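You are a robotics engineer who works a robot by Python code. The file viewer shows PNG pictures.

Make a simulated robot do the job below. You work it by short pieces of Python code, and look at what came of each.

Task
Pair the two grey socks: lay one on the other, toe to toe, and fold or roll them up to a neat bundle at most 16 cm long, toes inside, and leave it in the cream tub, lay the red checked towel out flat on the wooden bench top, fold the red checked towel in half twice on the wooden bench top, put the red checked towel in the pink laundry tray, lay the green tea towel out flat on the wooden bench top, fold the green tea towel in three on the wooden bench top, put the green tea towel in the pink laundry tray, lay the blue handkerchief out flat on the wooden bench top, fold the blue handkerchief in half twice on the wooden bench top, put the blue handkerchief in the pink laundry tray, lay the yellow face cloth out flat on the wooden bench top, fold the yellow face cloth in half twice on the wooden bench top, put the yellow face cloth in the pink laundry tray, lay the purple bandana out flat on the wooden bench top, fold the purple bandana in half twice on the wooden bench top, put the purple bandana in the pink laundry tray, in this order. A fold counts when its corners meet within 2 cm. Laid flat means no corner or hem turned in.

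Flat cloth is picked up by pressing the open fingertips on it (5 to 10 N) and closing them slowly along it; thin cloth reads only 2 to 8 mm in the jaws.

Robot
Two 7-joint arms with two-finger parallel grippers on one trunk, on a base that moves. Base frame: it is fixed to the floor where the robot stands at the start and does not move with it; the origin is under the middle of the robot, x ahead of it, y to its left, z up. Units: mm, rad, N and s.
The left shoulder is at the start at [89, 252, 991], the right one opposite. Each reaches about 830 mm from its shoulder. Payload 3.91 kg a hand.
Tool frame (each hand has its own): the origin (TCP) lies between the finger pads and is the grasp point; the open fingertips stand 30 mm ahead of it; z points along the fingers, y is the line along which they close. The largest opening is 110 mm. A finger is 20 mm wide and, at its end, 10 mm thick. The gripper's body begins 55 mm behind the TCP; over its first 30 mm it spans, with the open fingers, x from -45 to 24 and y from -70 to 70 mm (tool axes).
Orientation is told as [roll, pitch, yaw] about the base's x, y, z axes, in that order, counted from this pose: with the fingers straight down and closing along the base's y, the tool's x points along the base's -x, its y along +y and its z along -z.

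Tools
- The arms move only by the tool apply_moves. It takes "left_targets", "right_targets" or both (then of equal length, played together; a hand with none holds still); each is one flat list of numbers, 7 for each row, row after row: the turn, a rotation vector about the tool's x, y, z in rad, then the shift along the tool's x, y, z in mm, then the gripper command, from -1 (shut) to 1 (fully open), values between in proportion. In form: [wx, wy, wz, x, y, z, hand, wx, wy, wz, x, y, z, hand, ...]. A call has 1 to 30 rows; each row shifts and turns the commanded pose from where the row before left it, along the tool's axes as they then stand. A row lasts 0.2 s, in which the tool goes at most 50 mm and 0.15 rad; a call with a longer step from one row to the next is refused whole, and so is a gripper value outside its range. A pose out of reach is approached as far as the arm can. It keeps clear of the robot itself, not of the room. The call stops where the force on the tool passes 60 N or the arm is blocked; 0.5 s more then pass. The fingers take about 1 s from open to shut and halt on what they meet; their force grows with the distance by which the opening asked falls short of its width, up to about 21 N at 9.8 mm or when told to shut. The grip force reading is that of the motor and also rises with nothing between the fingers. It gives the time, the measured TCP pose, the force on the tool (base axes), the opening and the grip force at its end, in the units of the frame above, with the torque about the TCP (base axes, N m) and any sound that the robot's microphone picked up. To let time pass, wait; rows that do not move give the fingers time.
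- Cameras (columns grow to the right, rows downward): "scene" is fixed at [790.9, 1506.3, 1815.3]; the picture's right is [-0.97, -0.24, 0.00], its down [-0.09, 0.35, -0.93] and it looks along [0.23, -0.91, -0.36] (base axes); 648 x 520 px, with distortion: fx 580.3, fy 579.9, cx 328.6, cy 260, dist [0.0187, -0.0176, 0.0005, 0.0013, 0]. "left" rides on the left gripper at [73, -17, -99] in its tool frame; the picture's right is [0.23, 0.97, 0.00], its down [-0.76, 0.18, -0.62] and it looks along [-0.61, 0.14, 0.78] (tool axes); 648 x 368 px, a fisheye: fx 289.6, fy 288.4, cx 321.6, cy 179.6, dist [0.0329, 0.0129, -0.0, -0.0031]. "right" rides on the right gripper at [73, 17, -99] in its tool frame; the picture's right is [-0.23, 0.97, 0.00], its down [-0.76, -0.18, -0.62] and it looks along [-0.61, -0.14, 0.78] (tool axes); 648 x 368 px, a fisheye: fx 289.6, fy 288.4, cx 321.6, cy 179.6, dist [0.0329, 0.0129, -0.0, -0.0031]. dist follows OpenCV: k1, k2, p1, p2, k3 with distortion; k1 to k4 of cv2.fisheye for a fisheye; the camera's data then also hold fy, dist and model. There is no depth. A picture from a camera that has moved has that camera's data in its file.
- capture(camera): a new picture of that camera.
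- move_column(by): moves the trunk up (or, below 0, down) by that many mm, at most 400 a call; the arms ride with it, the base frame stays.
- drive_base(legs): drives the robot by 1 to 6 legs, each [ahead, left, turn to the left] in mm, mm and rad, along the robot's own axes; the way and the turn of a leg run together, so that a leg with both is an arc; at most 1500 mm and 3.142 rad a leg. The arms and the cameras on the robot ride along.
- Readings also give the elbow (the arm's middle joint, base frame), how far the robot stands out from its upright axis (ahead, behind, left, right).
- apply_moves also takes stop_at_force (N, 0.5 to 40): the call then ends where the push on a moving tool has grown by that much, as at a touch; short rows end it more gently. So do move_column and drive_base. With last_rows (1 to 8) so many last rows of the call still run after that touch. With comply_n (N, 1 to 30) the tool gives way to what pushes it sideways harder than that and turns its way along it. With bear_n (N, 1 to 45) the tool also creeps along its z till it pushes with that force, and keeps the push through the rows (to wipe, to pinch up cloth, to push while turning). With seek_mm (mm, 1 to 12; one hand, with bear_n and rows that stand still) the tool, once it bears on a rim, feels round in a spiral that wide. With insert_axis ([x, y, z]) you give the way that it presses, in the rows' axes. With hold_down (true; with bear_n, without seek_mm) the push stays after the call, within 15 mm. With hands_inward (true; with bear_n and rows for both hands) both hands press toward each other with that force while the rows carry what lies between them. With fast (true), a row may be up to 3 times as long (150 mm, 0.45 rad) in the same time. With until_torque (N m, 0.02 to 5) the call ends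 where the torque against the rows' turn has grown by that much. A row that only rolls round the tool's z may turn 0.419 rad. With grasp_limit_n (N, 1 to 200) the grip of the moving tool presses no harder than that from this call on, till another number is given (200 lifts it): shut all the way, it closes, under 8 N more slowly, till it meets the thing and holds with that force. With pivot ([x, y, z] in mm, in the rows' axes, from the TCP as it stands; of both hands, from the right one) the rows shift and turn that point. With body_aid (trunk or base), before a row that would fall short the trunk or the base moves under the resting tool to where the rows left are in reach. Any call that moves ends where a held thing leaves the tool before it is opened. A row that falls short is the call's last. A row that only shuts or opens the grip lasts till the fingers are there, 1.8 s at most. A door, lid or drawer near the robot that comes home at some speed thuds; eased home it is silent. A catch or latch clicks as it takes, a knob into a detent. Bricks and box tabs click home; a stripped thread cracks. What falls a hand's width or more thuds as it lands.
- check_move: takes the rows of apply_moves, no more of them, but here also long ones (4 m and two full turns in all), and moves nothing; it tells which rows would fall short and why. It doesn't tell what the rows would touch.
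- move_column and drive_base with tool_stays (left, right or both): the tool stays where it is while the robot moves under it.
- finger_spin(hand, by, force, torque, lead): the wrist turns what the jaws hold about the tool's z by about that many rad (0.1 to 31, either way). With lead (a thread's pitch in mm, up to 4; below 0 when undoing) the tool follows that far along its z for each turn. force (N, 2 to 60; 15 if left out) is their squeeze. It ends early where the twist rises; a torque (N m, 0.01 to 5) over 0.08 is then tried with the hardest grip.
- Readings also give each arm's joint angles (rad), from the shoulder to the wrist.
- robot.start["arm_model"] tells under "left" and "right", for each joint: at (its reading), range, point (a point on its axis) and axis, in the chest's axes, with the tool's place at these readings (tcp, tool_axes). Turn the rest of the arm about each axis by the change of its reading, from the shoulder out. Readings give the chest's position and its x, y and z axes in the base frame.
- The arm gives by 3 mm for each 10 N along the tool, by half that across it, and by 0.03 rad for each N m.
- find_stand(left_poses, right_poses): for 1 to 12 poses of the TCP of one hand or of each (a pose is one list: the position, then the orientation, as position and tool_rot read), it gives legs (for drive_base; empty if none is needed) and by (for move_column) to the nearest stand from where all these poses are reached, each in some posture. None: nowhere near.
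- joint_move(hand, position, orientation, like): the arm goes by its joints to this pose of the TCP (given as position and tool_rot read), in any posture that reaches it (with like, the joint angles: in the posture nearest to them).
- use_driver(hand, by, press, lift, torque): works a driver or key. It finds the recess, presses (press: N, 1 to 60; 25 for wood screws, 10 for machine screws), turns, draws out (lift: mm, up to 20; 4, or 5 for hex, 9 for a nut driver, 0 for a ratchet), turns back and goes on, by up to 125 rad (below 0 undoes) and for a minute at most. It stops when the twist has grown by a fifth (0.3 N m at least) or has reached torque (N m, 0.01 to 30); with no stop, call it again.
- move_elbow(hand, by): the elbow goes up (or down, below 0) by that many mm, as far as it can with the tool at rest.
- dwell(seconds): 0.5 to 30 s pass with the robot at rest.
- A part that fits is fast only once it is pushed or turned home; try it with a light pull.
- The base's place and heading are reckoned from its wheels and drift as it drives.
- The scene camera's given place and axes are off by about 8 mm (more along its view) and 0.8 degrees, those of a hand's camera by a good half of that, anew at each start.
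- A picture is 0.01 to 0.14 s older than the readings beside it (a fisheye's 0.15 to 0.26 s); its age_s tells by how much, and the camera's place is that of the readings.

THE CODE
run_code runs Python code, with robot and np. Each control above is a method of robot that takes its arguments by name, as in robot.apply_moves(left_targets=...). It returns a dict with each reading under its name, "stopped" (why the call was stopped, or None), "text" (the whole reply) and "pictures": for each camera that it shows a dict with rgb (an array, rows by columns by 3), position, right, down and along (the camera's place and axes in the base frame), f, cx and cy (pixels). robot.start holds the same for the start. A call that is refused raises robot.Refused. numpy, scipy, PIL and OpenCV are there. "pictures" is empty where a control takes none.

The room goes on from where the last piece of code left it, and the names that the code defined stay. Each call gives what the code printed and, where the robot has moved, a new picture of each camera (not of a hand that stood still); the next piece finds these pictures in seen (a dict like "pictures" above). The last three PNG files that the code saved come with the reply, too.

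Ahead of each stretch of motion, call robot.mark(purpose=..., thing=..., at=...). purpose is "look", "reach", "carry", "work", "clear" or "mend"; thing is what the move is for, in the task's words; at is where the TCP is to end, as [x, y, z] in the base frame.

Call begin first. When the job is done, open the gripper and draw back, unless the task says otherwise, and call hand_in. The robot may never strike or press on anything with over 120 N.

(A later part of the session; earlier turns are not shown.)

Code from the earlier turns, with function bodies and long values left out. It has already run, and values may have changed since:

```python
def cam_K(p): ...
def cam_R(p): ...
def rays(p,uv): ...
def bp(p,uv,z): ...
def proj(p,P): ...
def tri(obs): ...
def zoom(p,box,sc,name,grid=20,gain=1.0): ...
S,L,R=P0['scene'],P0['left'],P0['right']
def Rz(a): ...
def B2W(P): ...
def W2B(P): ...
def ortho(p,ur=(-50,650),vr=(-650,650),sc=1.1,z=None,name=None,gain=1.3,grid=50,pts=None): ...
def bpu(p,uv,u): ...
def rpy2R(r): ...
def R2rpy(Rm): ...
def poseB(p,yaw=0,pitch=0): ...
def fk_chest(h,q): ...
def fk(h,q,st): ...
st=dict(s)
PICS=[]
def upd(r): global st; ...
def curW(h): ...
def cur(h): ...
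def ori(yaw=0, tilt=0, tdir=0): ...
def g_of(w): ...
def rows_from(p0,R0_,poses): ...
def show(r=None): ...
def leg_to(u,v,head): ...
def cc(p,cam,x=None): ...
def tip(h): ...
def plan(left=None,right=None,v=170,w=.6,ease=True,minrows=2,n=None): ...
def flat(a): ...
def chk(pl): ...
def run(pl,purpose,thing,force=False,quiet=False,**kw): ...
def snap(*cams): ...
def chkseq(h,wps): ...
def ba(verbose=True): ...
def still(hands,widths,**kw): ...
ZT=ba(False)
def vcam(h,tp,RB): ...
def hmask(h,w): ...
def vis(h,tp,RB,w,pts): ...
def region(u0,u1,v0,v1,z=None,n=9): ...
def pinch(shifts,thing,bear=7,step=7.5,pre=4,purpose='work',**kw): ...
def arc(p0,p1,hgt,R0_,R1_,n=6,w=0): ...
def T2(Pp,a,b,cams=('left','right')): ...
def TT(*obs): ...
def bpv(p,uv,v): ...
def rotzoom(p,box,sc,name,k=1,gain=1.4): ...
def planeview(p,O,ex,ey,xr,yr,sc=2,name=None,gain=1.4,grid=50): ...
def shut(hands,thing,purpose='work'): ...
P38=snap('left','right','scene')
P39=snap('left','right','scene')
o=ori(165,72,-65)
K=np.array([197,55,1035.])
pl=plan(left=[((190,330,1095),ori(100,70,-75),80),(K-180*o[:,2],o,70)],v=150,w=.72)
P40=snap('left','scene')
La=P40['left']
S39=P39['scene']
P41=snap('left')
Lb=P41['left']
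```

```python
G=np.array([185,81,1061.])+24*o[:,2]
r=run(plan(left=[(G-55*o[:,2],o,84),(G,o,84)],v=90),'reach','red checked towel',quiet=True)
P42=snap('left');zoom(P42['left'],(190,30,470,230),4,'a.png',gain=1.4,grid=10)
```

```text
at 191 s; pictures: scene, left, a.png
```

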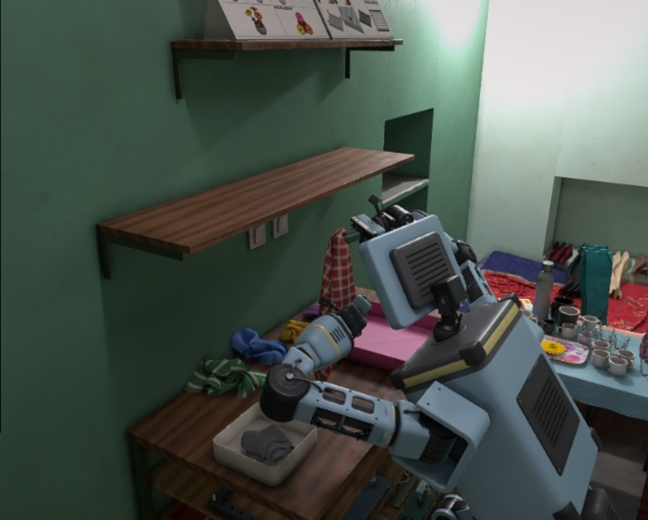

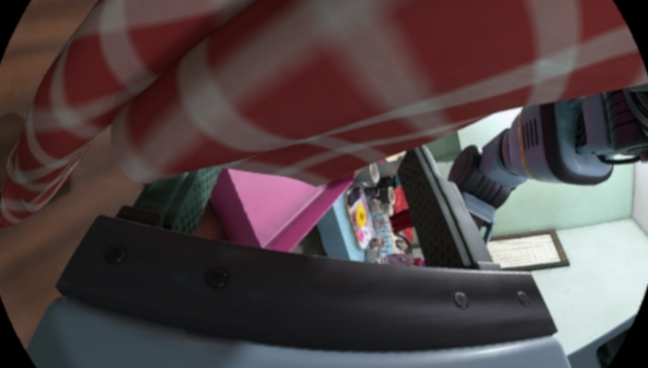

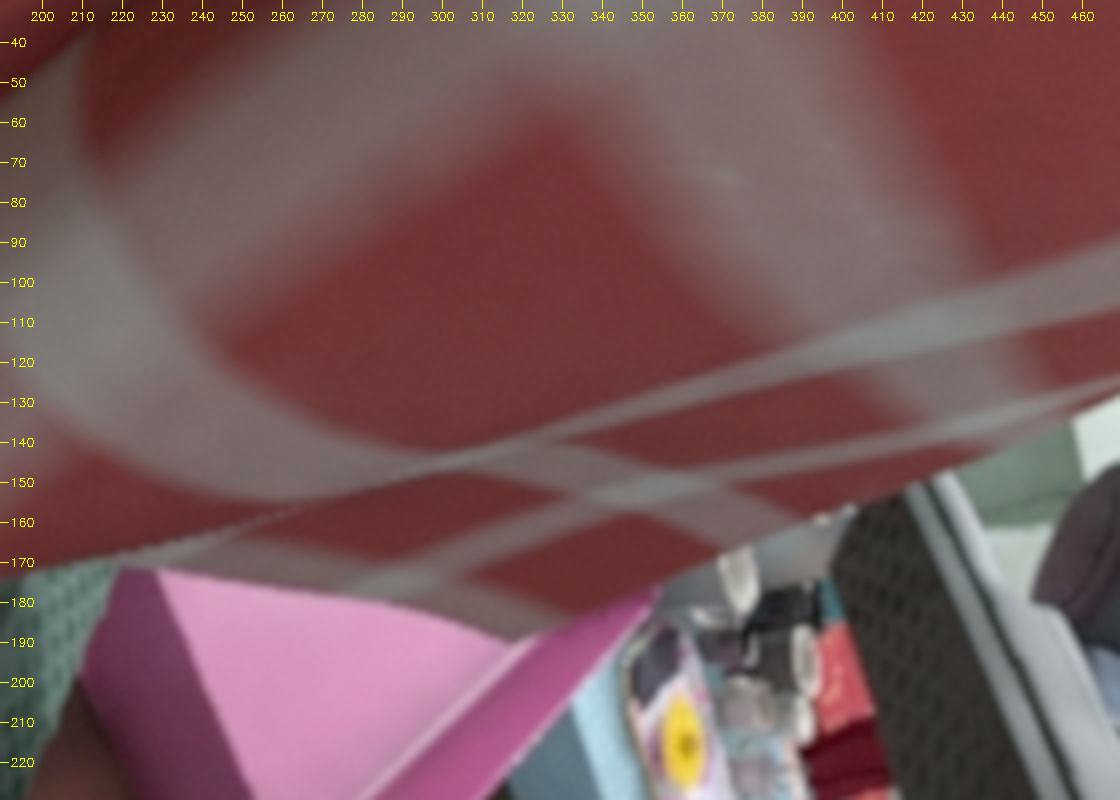

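```python
r=shut(['left'],'red checked towel')
zoom(snap('left')['left'],(190,30,470,230),4,'a.png',gain=1.4,grid=10)
```

```text
t 192.5 stopped: None
left: tcp[ 184.3   85.3 1062.4] tip[ 196.4   59.5 1053. ] z[ 0.41 -0.86 -0.31] y[-0.48 -0.49  0.72] w=1.9 gf=17.3 F=[0.1, 0.1, 0.2] q=[ 2.5   0.56 -1.46  2.15 -2.07  0.62  1.79] el=[  91.  554. 1086.]
right: tcp[ 232.5   65.  1268.1] tip[ 246.5   91.2 1263.8] z[ 0.47  0.87 -0.14] y[ 0.88 -0.44  0.17] w=2.0 gf=16.3 F=[-0.3, -0.1, -0.5] q=[ 2.7   0.82 -1.25  1.79 -1.18  0.7  -0.03] el=[  25. -324. 1123.]
at 193 s; pictures: scene, left, a.png
```

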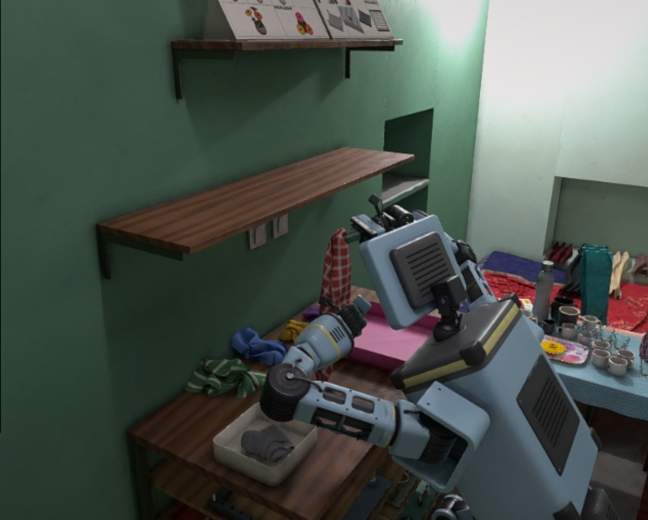

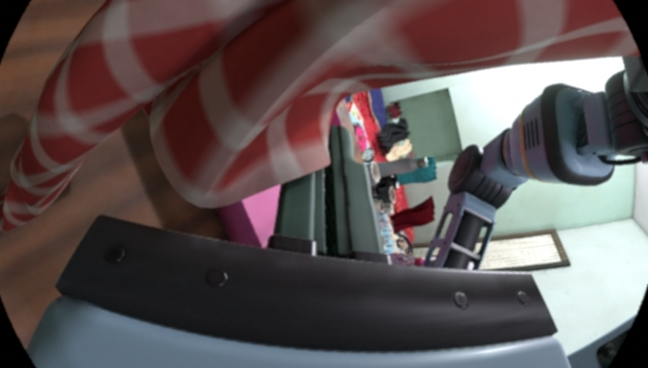

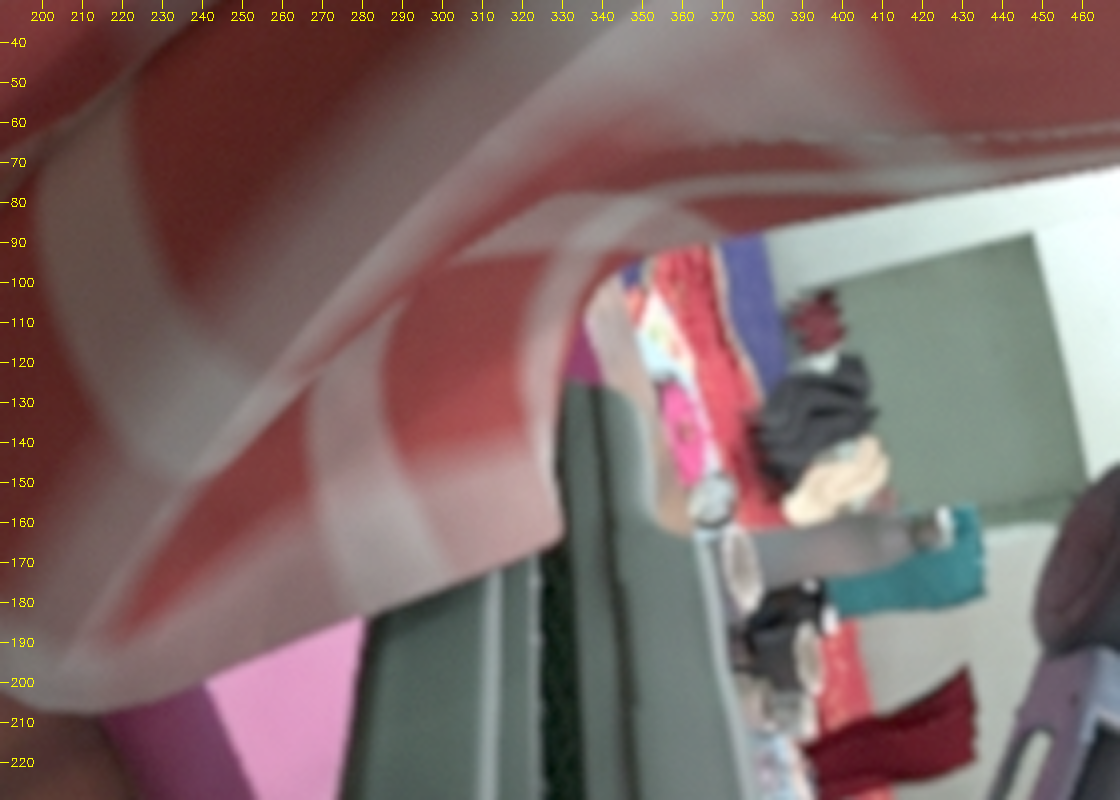

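```python
Lw=[((205,150,1130),ori(180,73,-65),0),((275,252,1250),ori(200,76,-65))]
Rw=[((255,70,1262),ori(-150,80,63),0),((275,48,1250),ori(-200,76,65))]
pl=plan(left=Lw,right=Rw,v=110,w=.55)
r=run(pl,'work','red checked towel')
P43=snap('left','right','scene')
zoom(P43['scene'],(240,220,420,440),5,'a.png',gain=1.5,grid=20)
```

```text
rows 17
t 196.6 stopped: None
left: tcp[ 261.7  276.8 1256.4] tip[ 273.9  250.4 1249.1] z[ 0.41 -0.88 -0.24] y[ 0.02 -0.26  0.97] w=1.9 gf=16.9 F=[-1.3, -2.7, 0.1] q=[ 2.62  0.81 -1.17  1.61 -1.    0.92  1.34] el=[  32.  622. 1103.]
right: tcp[ 261.    21.2 1258.5] tip[ 273.2   47.6 1251.2] z[ 0.41  0.88 -0.24] y[-0.02 -0.26 -0.97] w=2.0 gf=16.6 F=[0.7, 3.6, 0.0] q=[ 2.7   0.84 -1.28  1.61 -0.92  0.88  1.3 ] el=[  25. -329. 1117.]
at 197 s; pictures: scene, right, left, a.png
```

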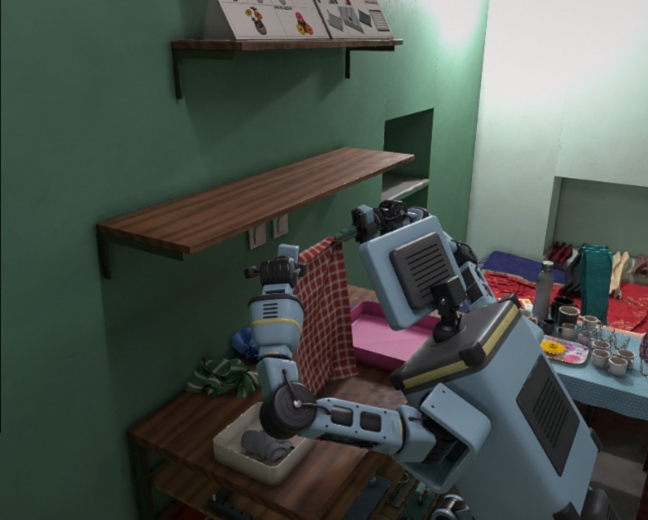

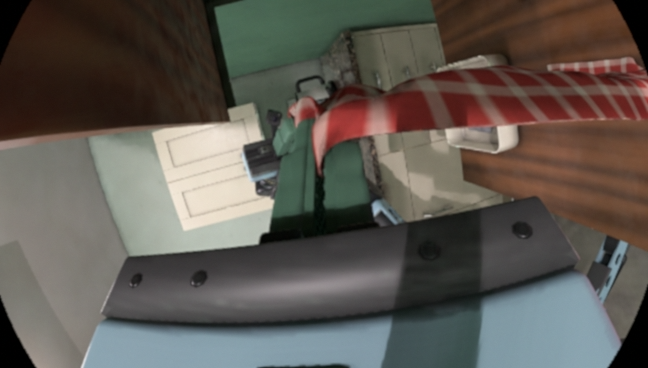

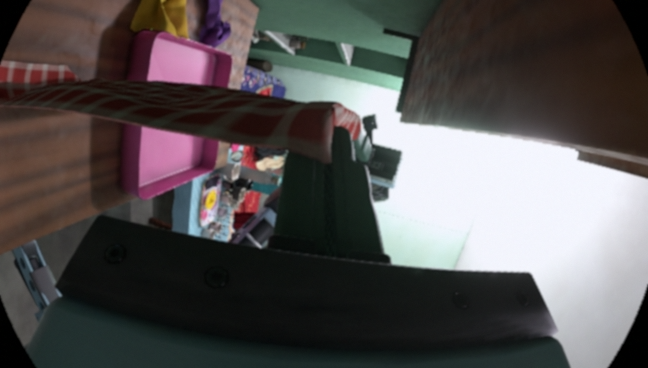

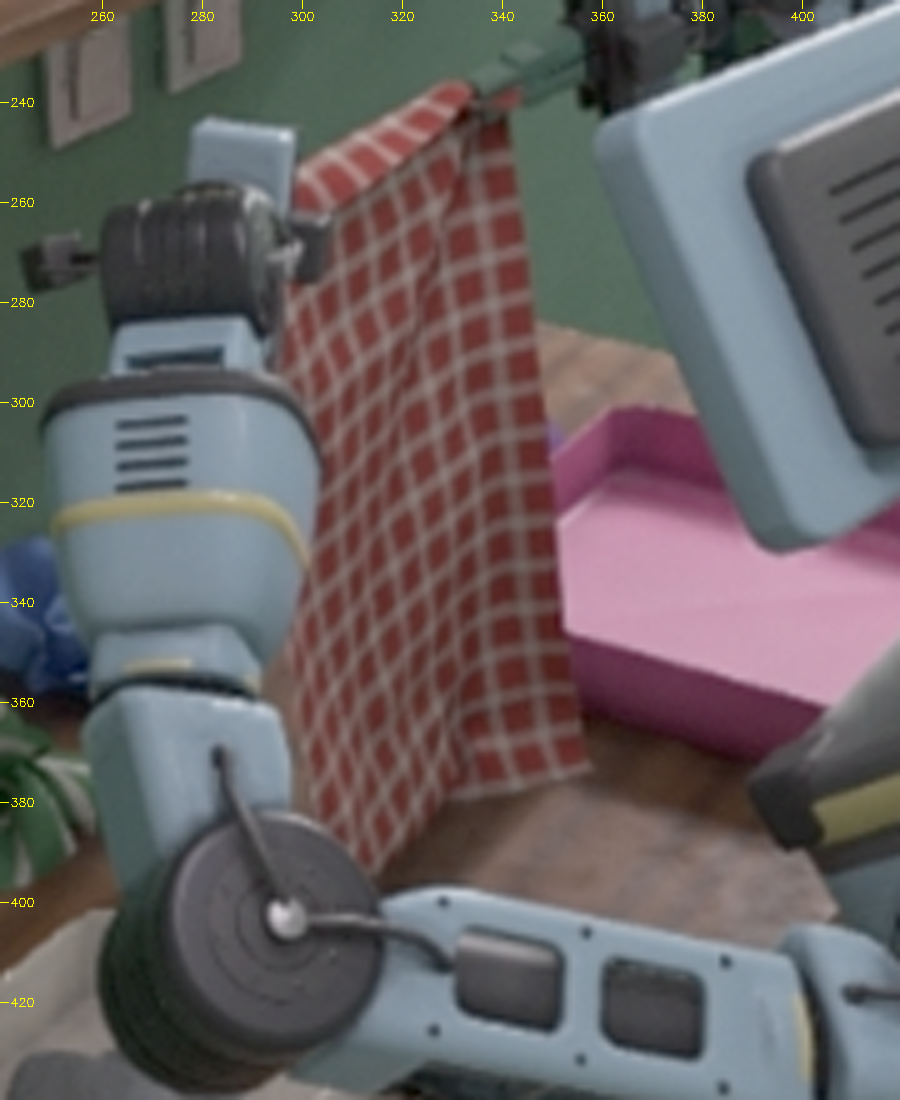

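```python
print(W2B(bp(cc(P43['scene'],'scene'),[(358,373)],805)).round(),bpv(cc(P43['scene'],'scene'),[(358,373),(342,243)],35).round())
zoom(P43['left'],(0,40,200,130),7,'a.png',gain=1.5,grid=10);zoom(P43['right'],(480,40,648,130),8,'b.png',gain=1.4,grid=10)
ortho(cc(P38['left'],'left'),ur=(330,620),vr=(-120,420),sc=2.6,z=ZT+8,name='c.png');
```

```text
[[204.  13. 805.]] [[ 192.   35.  821.]
 [ 256.   35. 1241.]]
at 197 s; pictures: a.png, b.png, c.png
```

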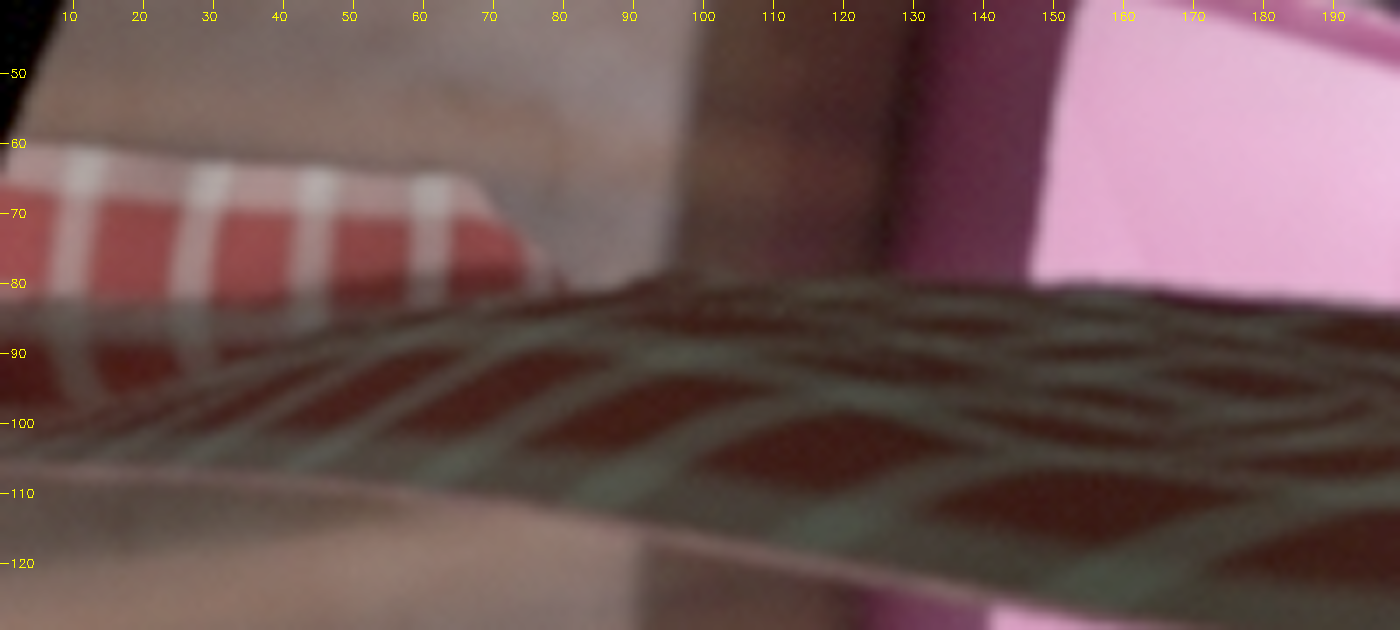

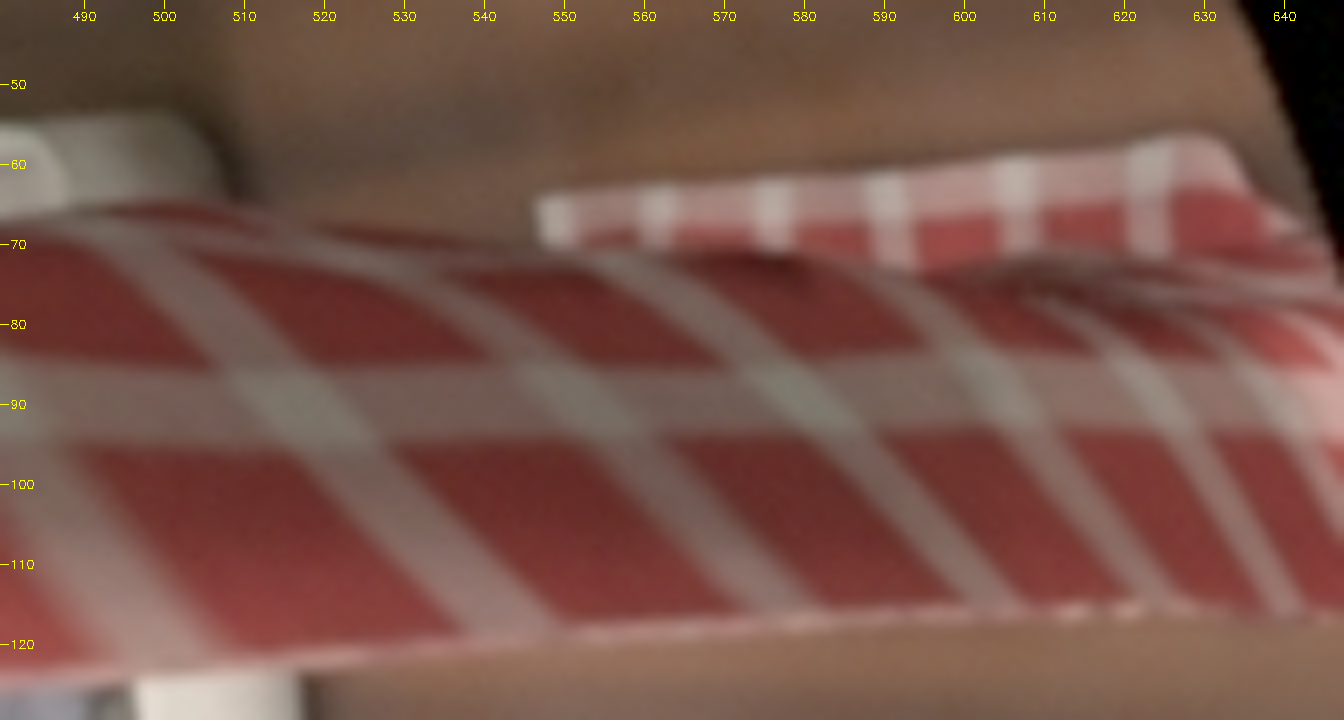

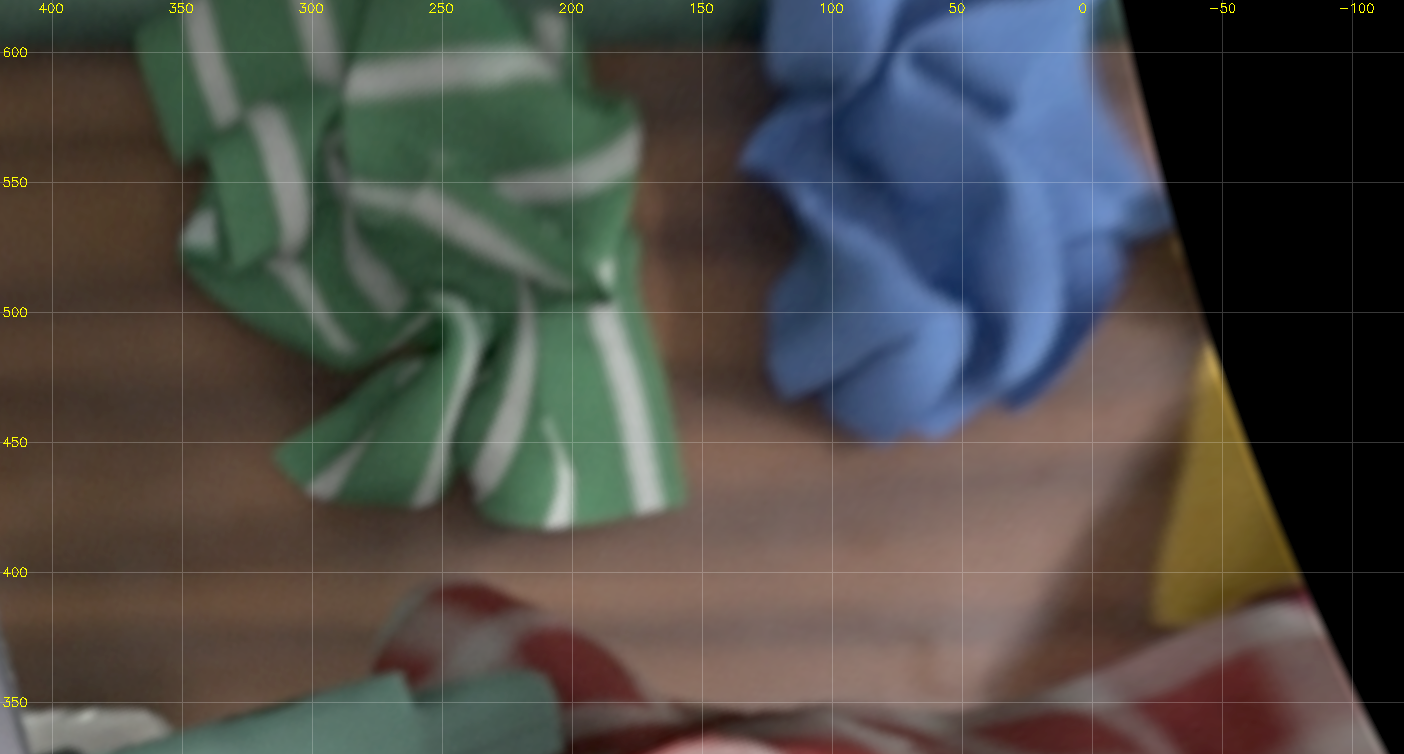

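```python
show()
Q=snap('scene','left','right')
from PIL import Image
for k in Q: Image.fromarray(Q[k]['rgb']).save(f'q_{k}.png')
```

```text
t 196.6 stopped: None
left: tcp[ 261.7  276.8 1256.4] tip[ 273.9  250.4 1249.1] z[ 0.41 -0.88 -0.24] y[ 0.02 -0.26  0.97] w=1.9 gf=16.9 F=[-1.3, -2.7, 0.1] q=[ 2.62  0.81 -1.17  1.61 -1.    0.92  1.34] el=[  32.  622. 1103.]
right: tcp[ 261.    21.2 1258.5] tip[ 273.2   47.6 1251.2] z[ 0.41  0.88 -0.24] y[-0.02 -0.26 -0.97] w=2.0 gf=16.6 F=[0.7, 3.6, 0.0] q=[ 2.7   0.84 -1.28  1.61 -0.92  0.88  1.3 ] el=[  25. -329. 1117.]
at 198 s; pictures: q_scene.png, q_left.png, q_right.png
```

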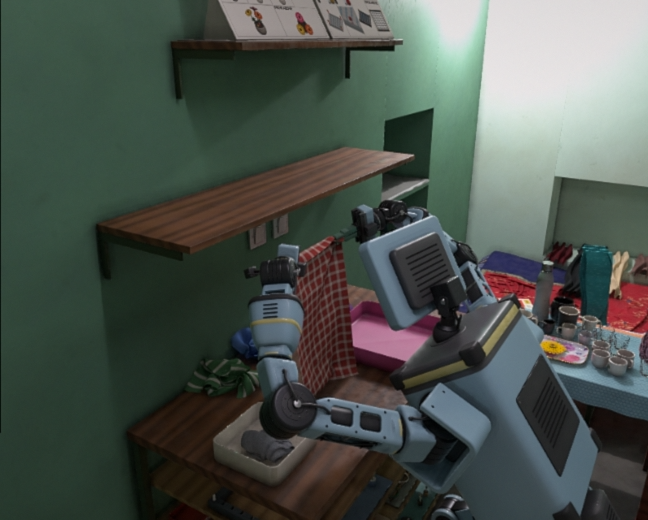

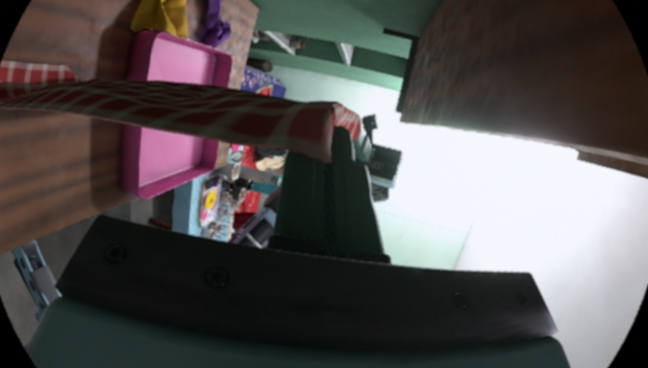

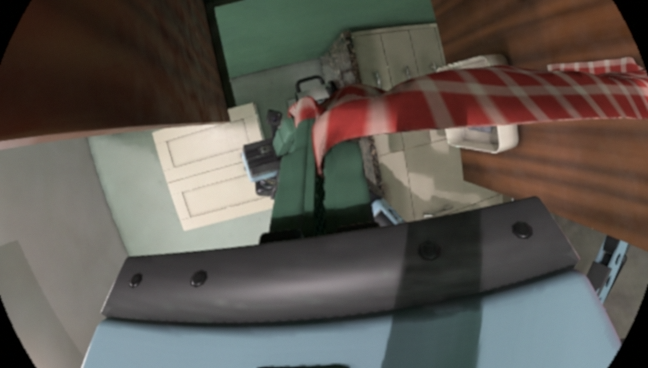

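```python
print(len(PICS))
for i,(o,s) in enumerate(PICS[-14:]): print(len(PICS)-14+i,list(o),s['time_s'])
ortho(cc(S,'scene'),ur=(-50,650),vr=(-650,650),sc=1.0,name='o0.png');
zoom(Q['scene'],(150,200,450,500),3,'z1.png',gain=1.4)
```

```text
47
33 ['left'] 146.8
34 ['left', 'right', 'scene'] 154.2
35 ['right', 'scene'] 161.8
36 ['right'] 163.9
37 ['right'] 166.4
38 ['right'] 167.4
39 ['left', 'right', 'scene'] 173.2
40 ['left', 'right', 'scene'] 181.2
41 ['left', 'scene'] 187.1
42 ['left'] 188.7
43 ['left'] 190.5
44 ['left'] 192.5
45 ['left', 'right', 'scene'] 196.6
46 ['scene', 'left', 'right'] 196.6
at 198 s; pictures: o0.png, z1.png
```

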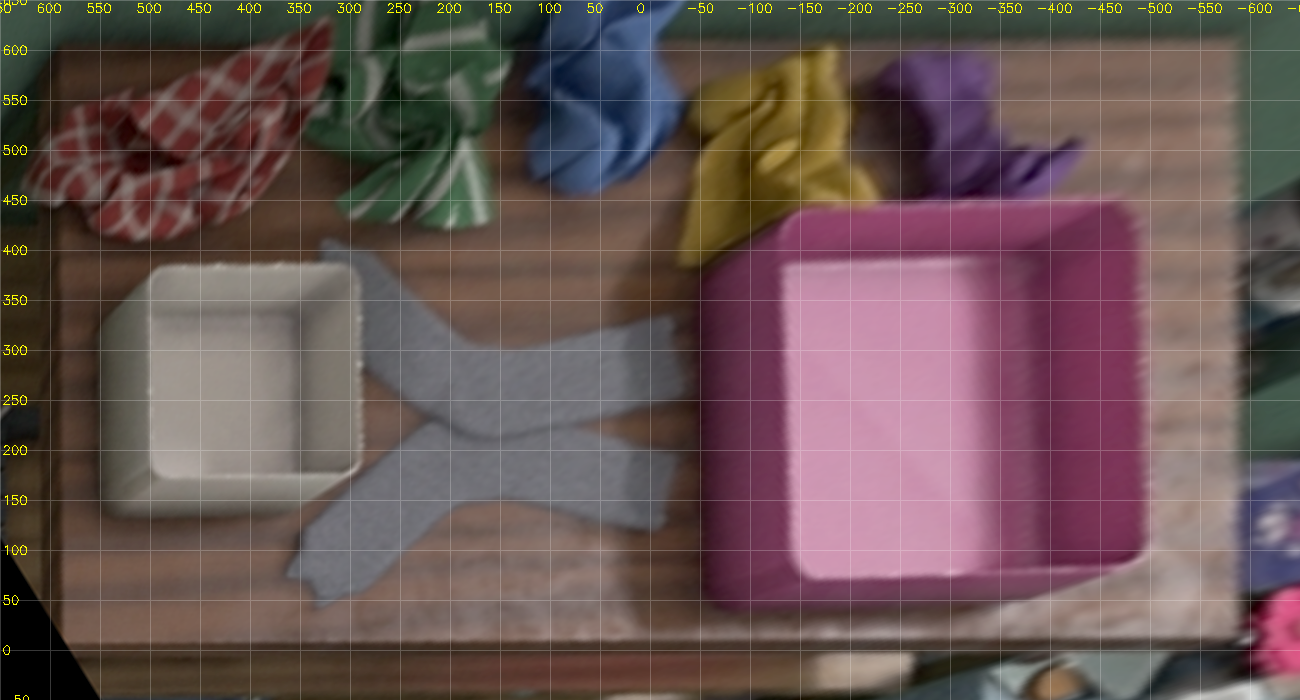

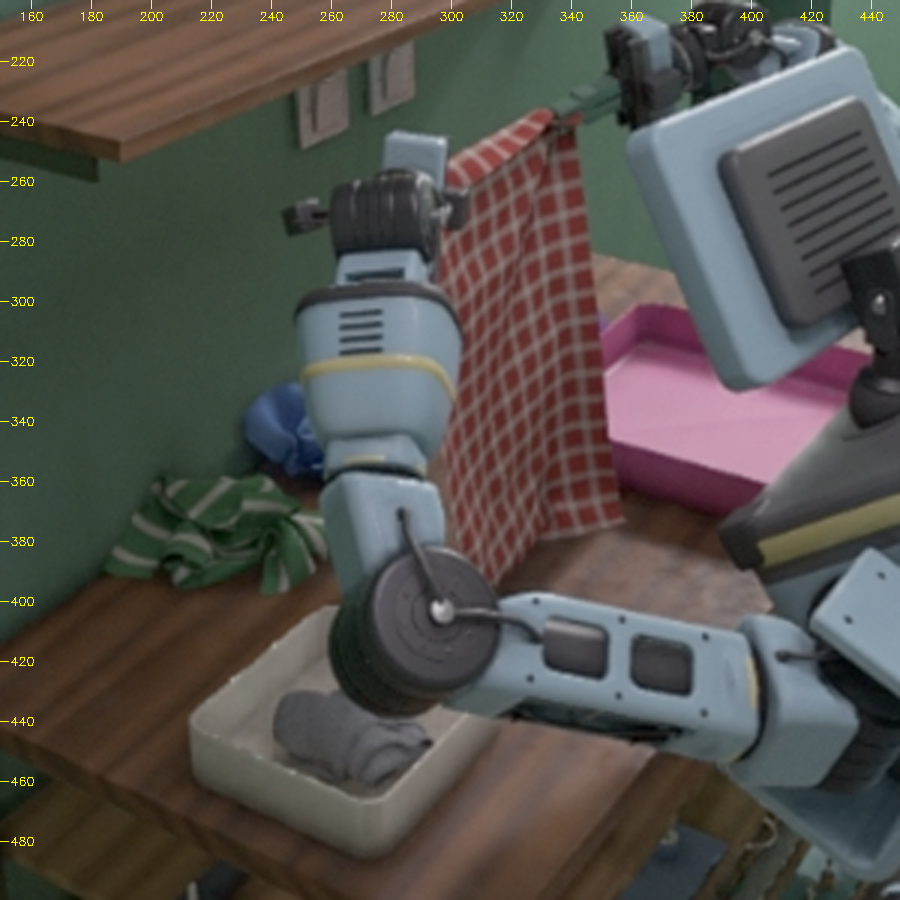

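```python
planeview(cc(Q['scene'],'scene'),(285,0,0),(0,-1,0),(0,0,1),(-350,100),(740,1330),sc=1.7,name='z1.png',gain=1.6)
zoom(Q['left'],(0,20,200,160),5,'z2.png',gain=1.3)
zoom(Q['right'],(448,20,648,160),5,'z3.png',gain=1.3)
for h in('left','right'):
    print([ (j['range']) for j in robot.start['arm_model'][h]['joints']] if 'joints' in robot.start['arm_model'][h] else robot.start['arm_model'][h])
print({k:v for k,v in st.items() if 'chest' in k or 'trunk' in k or 'stand' in k})
```

```text
{'at': [2.88101, 0.37821, -1.6057, 1.14878, -1.05261, 2.00992, -2.26422], 'range': [[-1.15192, 2.96706], [-0.40143, 2.56563], [-2.56563, 2.56563], [0.03491, 2.51327], [-2.86234, 2.86234], [-2.00713, 2.00713], [-3.00197, 3.00197]], 'point': [[20.0, 182.0, 0.0], [20.0, 252.0, 0.0], [43.9, 288.9, 89.7], [103.6, 347.0, 309.3], [129.7, 300.1, 396.9], [174.7, 154.7, 540.0], [207.2, 154.7, 495.6]], 'axis': [[0.0, -1.0, 0.0], [-0.9662, 0.0, 0.2577], [-0.2394, -0.3693, -0.898], [0.9623, 0.0324, -0.2699], [-0.2155, 0.6961, -0.6849], [0.6206, 0.6391, 0.4543], [-0.5908, 0.0001, 0.8068]], 'slides': [False, False, False, False, False, False, False], 'tcp': [287.0, 154.7, 386.7], 'tool_axes': [[-0.8068, 0.0, -0.5908], [0.0001, 1.0, -0.0001], [0.5908, -0.0001, -0.8068]]}
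{'at': [2.77979, 0.86115, -1.29608, 1.99247, -0.87476, 2.00992, -1.7935], 'range': [[-1.15192, 2.96706], [-0.40143, 2.56563], [-2.56563, 2.56563], [0.03491, 2.51327], [-2.86234, 2.86234], [-2.00713, 2.00713], [-3.00197, 3.00197]], 'point': [[20.0, -182.0, 0.0], [20.0, -252.0, 0.0], [43.0, -327.7, 60.8], [96.9, -485.6, 226.2], [94.4, -411.9, 297.8], [75.6, -227.6, 394.1], [108.1, -227.5, 349.8]], 'axis': [[0.0, -1.0, 0.0], [0.9352, 0.0, -0.354], [0.2307, -0.7586, 0.6094], [-0.973, -0.1768, 0.1482], [-0.0901, 0.8826, 0.4613], [-0.7869, 0.2209, -0.5762], [0.5909, 0.0003, -0.8068]], 'slides': [False, False, False, False, False, False, False], 'tcp': [187.9, -227.5, 240.8], 'tool_axes': [[-0.8068, 0.0, -0.5909], [-0.0002, 1.0, 0.0002], [0.5909, 0.0003, -0.8068]]}
{'trunk travel left (down, up)': [-252.0, 262.0], 'stands out': [586.0, 321.0, 552.0, 555.0], 'chest position': [746.2, 188.1, 1004.6], 'chest axes': [[0.7736, -0.2319, -0.5897], [0.2872, 0.9579, 0.0001], [0.5649, -0.1694, 0.8076]]}
at 198 s; pictures: z1.png, z2.png, z3.png
```

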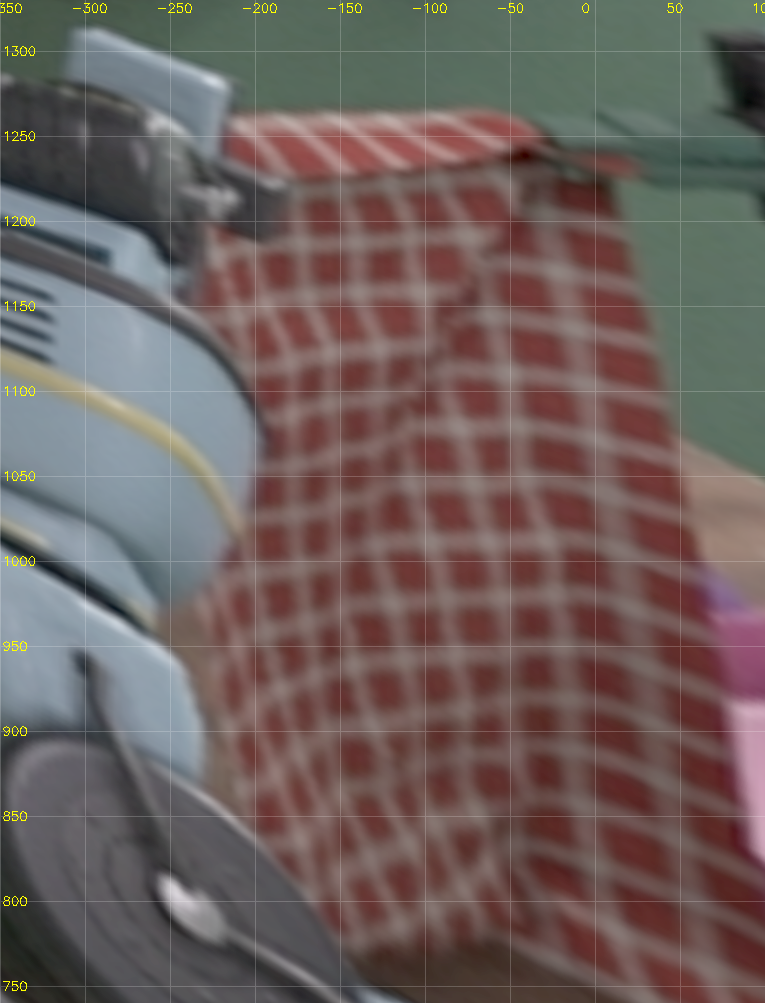

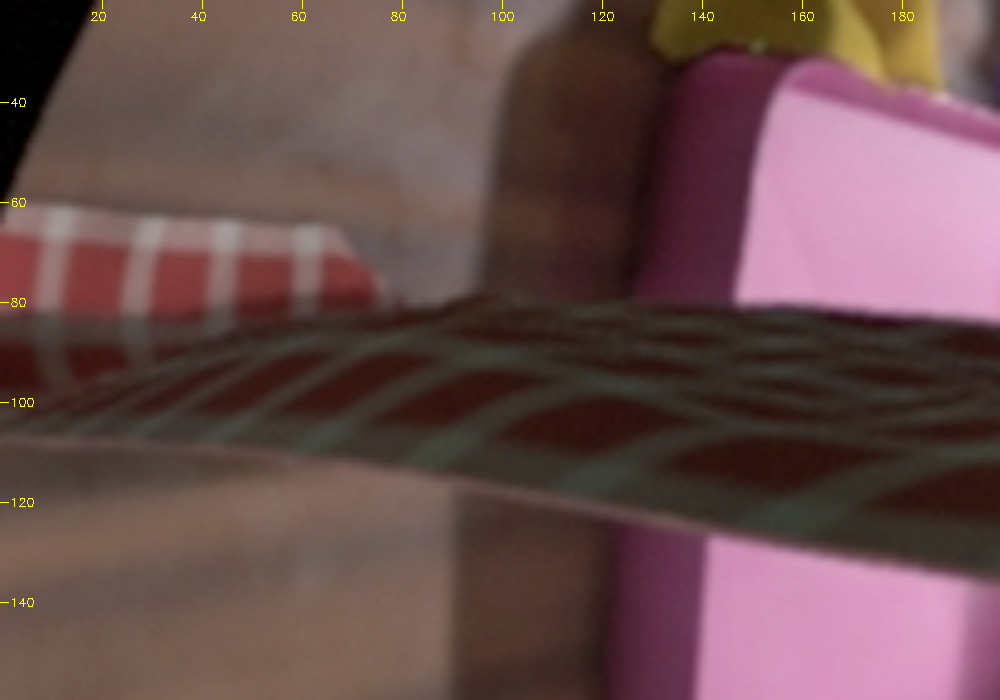

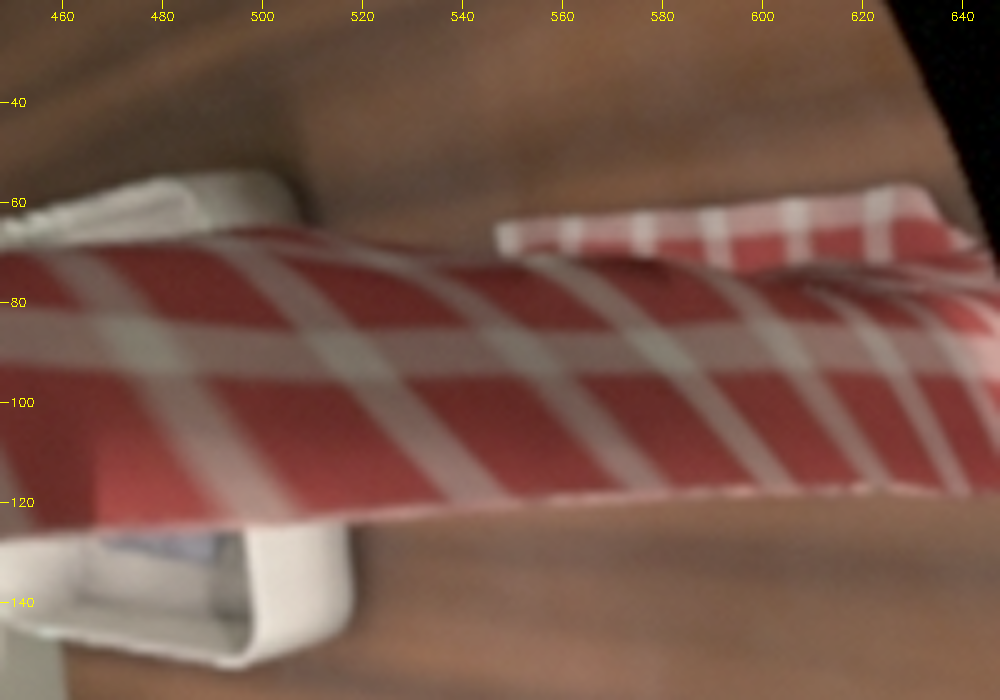

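```python
print(W2B(bp(cc(Q['left'],'left'),np.array([[10,62],[29,63],[45,64],[61,65],[67,65]]),802)).round())
print(W2B(bp(cc(Q['right'],'right'),np.array([[548,64],[562,63],[576,62],[591,61],[606,60],[622,58],[630,58]]),802)).round())
up=dict(left=[((275,262,1300),ori(200,103,-70)),((400,303,1306),ori(200,106,-68))],right=[((275,63,1300),ori(-200,103,70)),((400,104,1306),ori(-200,106,68))])
print(chk(plan(**up)))
for h,s,v in(('left',1,303),('right',-1,104)):
  for yaw in(150,180,200):
    for tilt,td in((35,-150),(45,-150),(35,-180),(45,-125),(50,-175),(25,-150)):
      wp=up[h]+[((290,v,1235),ori(s*200,88,-s*68)),((120,v,1060),ori(s*(200+yaw)/2,50,-s*85)),((20,v,905),ori(s*yaw,(tilt+40)/2,s*(td-110)/2)),((-55,v,830),ori(s*yaw,tilt,s*td))]
      t=chk(plan(**{h:wp}))
      print(h,yaw,tilt,td,t[:170].replace('\n',' '))
```

```text
[[298. 200. 802.]
 [299. 168. 802.]
 [299. 140. 802.]
 [300. 110. 802.]
 [301.  98. 802.]]
[[294. 254. 802.]
 [293. 223. 802.]
 [292. 194. 802.]
 [291. 165. 802.]
 [290. 138. 802.]
 [291. 110. 802.]
 [290.  97. 802.]]
every row is in reach
left 150 35 -150 left hand would fall short: row 29, 30 (row 29: joint 4 at its end (1 is at the shoulder); short by 5.0 mm and 0.0 rad; the last pose is in reach with the trunk moved by 
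left 150 45 -150 every row is in reach
left 150 35 -180 every row is in reach
left 150 45 -125 left hand would fall short: row 28, 29, 30 (row 28: joint 4 at its end (1 is at the shoulder); short by 16.0 mm and 0.017 rad; the last pose is in reach with the trunk mo
left 150 50 -175 every row is in reach
left 150 25 -150 left hand would fall short: row 28, 29, 30 (row 28: joint 4 at its end (1 is at the shoulder); short by 9.0 mm and 0.017 rad; the last pose is in reach with the trunk mov
left 180 35 -150 left hand would fall short: row 29, 30 (row 29: joint 4 at its end (1 is at the shoulder); short by 5.0 mm and 0.017 rad; the last pose is in reach with the trunk moved b
left 180 45 -150 every row is in reach
left 180 35 -180 every row is in reach
left 180 45 -125 left hand would fall short: row 28, 29, 30 (row 28: joint 4 at its end (1 is at the shoulder); short by 17.0 mm and 0.017 rad; the last pose is in reach with the trunk mo
left 180 50 -175 every row is in reach
left 180 25 -150 left hand would fall short: row 28, 29, 30 (row 28: joint 4 at its end (1 is at the shoulder); short by 9.0 mm and 0.017 rad; the last pose is in reach with the trunk mov
left 200 35 -150 left hand would fall short: row 29, 30 (row 29: joint 4 at its end (1 is at the shoulder); short by 4.0 mm and 0.0 rad; the last pose is in reach with the trunk moved by 
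left 200 45 -150 every row is in reach
left 200 35 -180 every row is in reach
left 200 45 -125 left hand would fall short: row 28, 29, 30 (row 28: joint 4 at its end (1 is at the shoulder); short by 16.0 mm and 0.017 rad; the last pose is in reach with the trunk mo
left 200 50 -175 every row is in reach
left 200 25 -150 left hand would fall short: row 28, 29, 30 (row 28: joint 4 at its end (1 is at the shoulder); short by 9.0 mm and 0.017 rad; the last pose is in reach with the trunk mov
right 150 35 -150 every row is in reach
right 150 45 -150 every row is in reach
right 150 35 -180 every row is in reach
right 150 45 -125 right hand would fall short: row 29, 30 (row 29: joint 4 at its end (1 is at the shoulder); short by 24.0 mm and 0.017 rad; the last pose is in reach with the trunk moved
right 150 50 -175 every row is in reach
right 150 25 -150 every row is in reach
right 180 35 -150 every row is in reach
right 180 45 -150 every row is in reach
right 180 35 -180 every row is in reach
right 180 45 -125 right hand would fall short: row 29, 30 (row 29: joint 4 at its end (1 is at the shoulder); short by 24.0 mm and 0.017 rad; the last pose is in reach with the trunk moved
right 180 50 -175 every row is in reach
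right 180 25 -150 every row is in reach
right 200 35 -150 every row is in reach
right 200 45 -150 every row is in reach
right 200 35 -180 every row is in reach
right 200 45 -125 right hand would fall short: row 29, 30 (row 29: joint 4 at its end (1 is at the shoulder); short by 24.0 mm and 0.017 rad; the last pose is in reach with the trunk moved
right 200 50 -175 every row is in reach
right 200 25 -150 every row is in reach
at 198 s; pictures: scene
```

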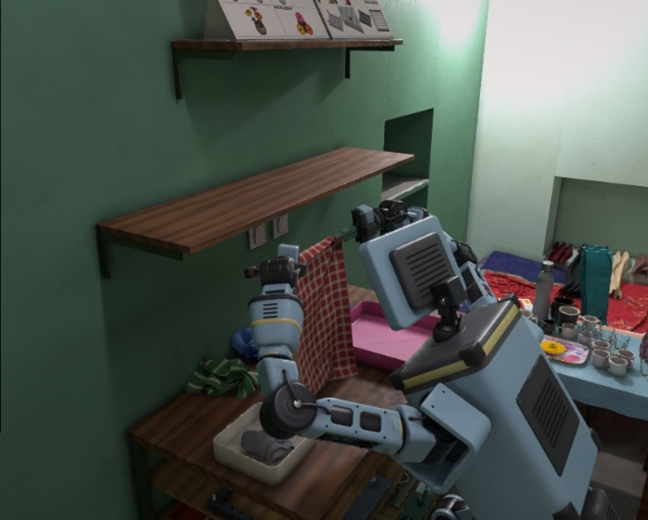

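```python
pl=plan(left=[((285,262,1298),ori(200,102,-70)),((395,302,1304),ori(200,106,-68))],right=[((285,63,1298),ori(-200,102,70)),((395,103,1304),ori(-200,106,68))],v=110,w=.5)
run(pl,'carry','red checked towel',stop_at_force=None) if False else run(pl,'carry','red checked towel')
P44=snap('scene','left','right')
zoom(P44['scene'],(150,180,450,480),3,'z1.png',gain=1.4)
```

```text
rows 12
t 200.4 stopped: None
left: tcp[ 383.7  329.7 1296.7] tip[ 394.6  303.  1305.1] z[ 0.36 -0.89  0.28] y[-0.13  0.25  0.96] w=1.9 gf=17.0 F=[-0.3, -1.9, 0.3] q=[ 2.28  0.59 -0.79  1.14 -0.76  0.8   0.78] el=[  97.  570. 1036.]
right: tcp[ 386.7   73.6 1294.3] tip[ 397.4  100.4 1302.6] z[0.36 0.89 0.28] y[ 0.13  0.24 -0.96] w=2.0 gf=16.6 F=[0.0, 1.8, -0.4] q=[ 2.34  0.47 -0.96  1.19 -0.78  0.58  0.82] el=[ 114. -229. 1057.]
at 201 s; pictures: scene, right, left, z1.png
```

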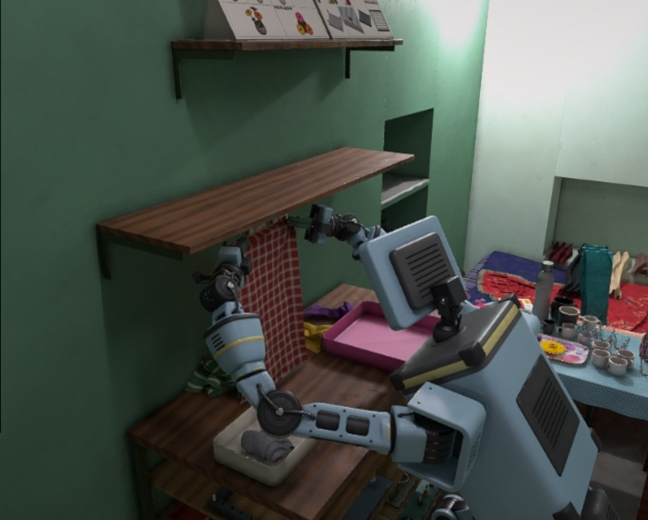

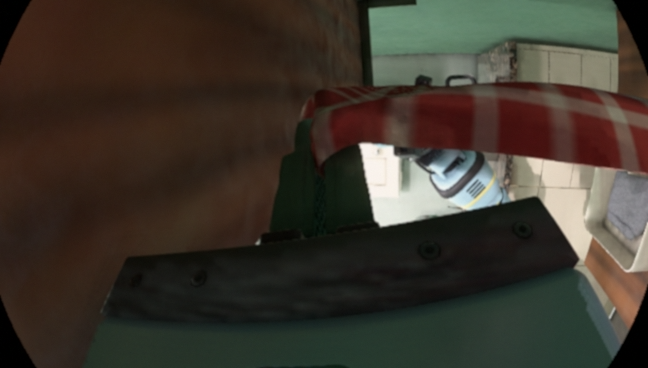

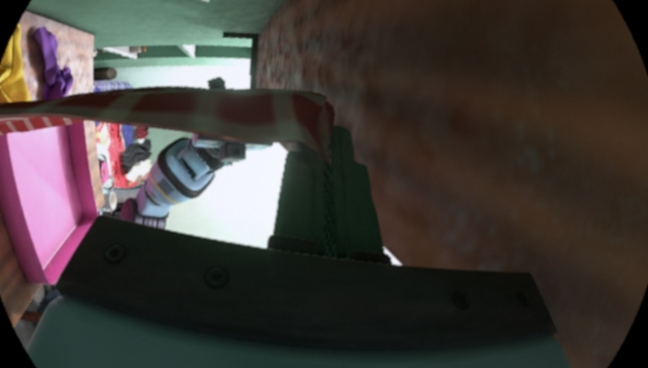

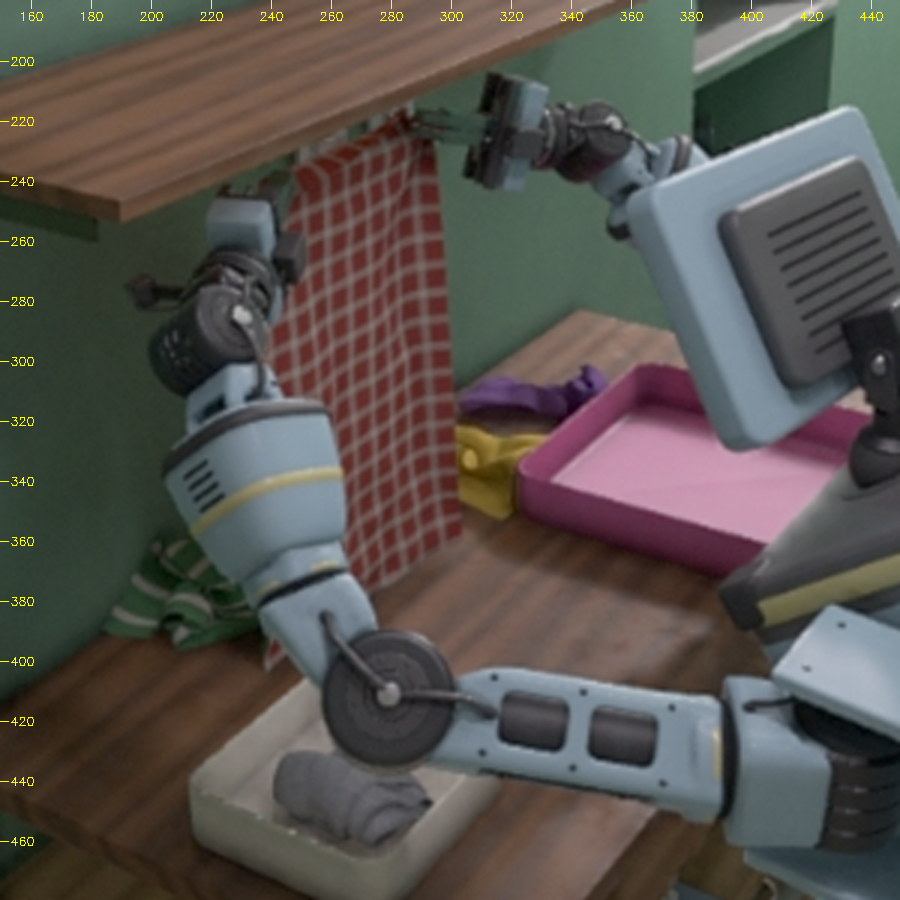

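```python
p=cc(P44['scene'],'scene')
for uv,vs in(((238.5,403),(310,320,330)),((304,358.5),(75,85,100))):
    d=rays(p,np.array([uv]))[0];o=np.array(p['position'])
    oB=W2B(o);dB=W2B(o+d)-oB
    for v in vs: print(uv,(oB+dB*(v-oB[1])/dB[1]).round())
planeview(p,(405,0,0),(0,-1,0),(0,0,1),(-380,20),(770,1340),sc=1.7,name='z1.png',gain=1.6)
```

```text
(238.5, 403) [448. 310. 779.]
(238.5, 403) [439. 320. 789.]
(238.5, 403) [430. 330. 798.]
(304, 358.5) [369.  75. 837.]
(304, 358.5) [362.  85. 844.]
(304, 358.5) [352. 100. 855.]
at 201 s; pictures: z1.png
```

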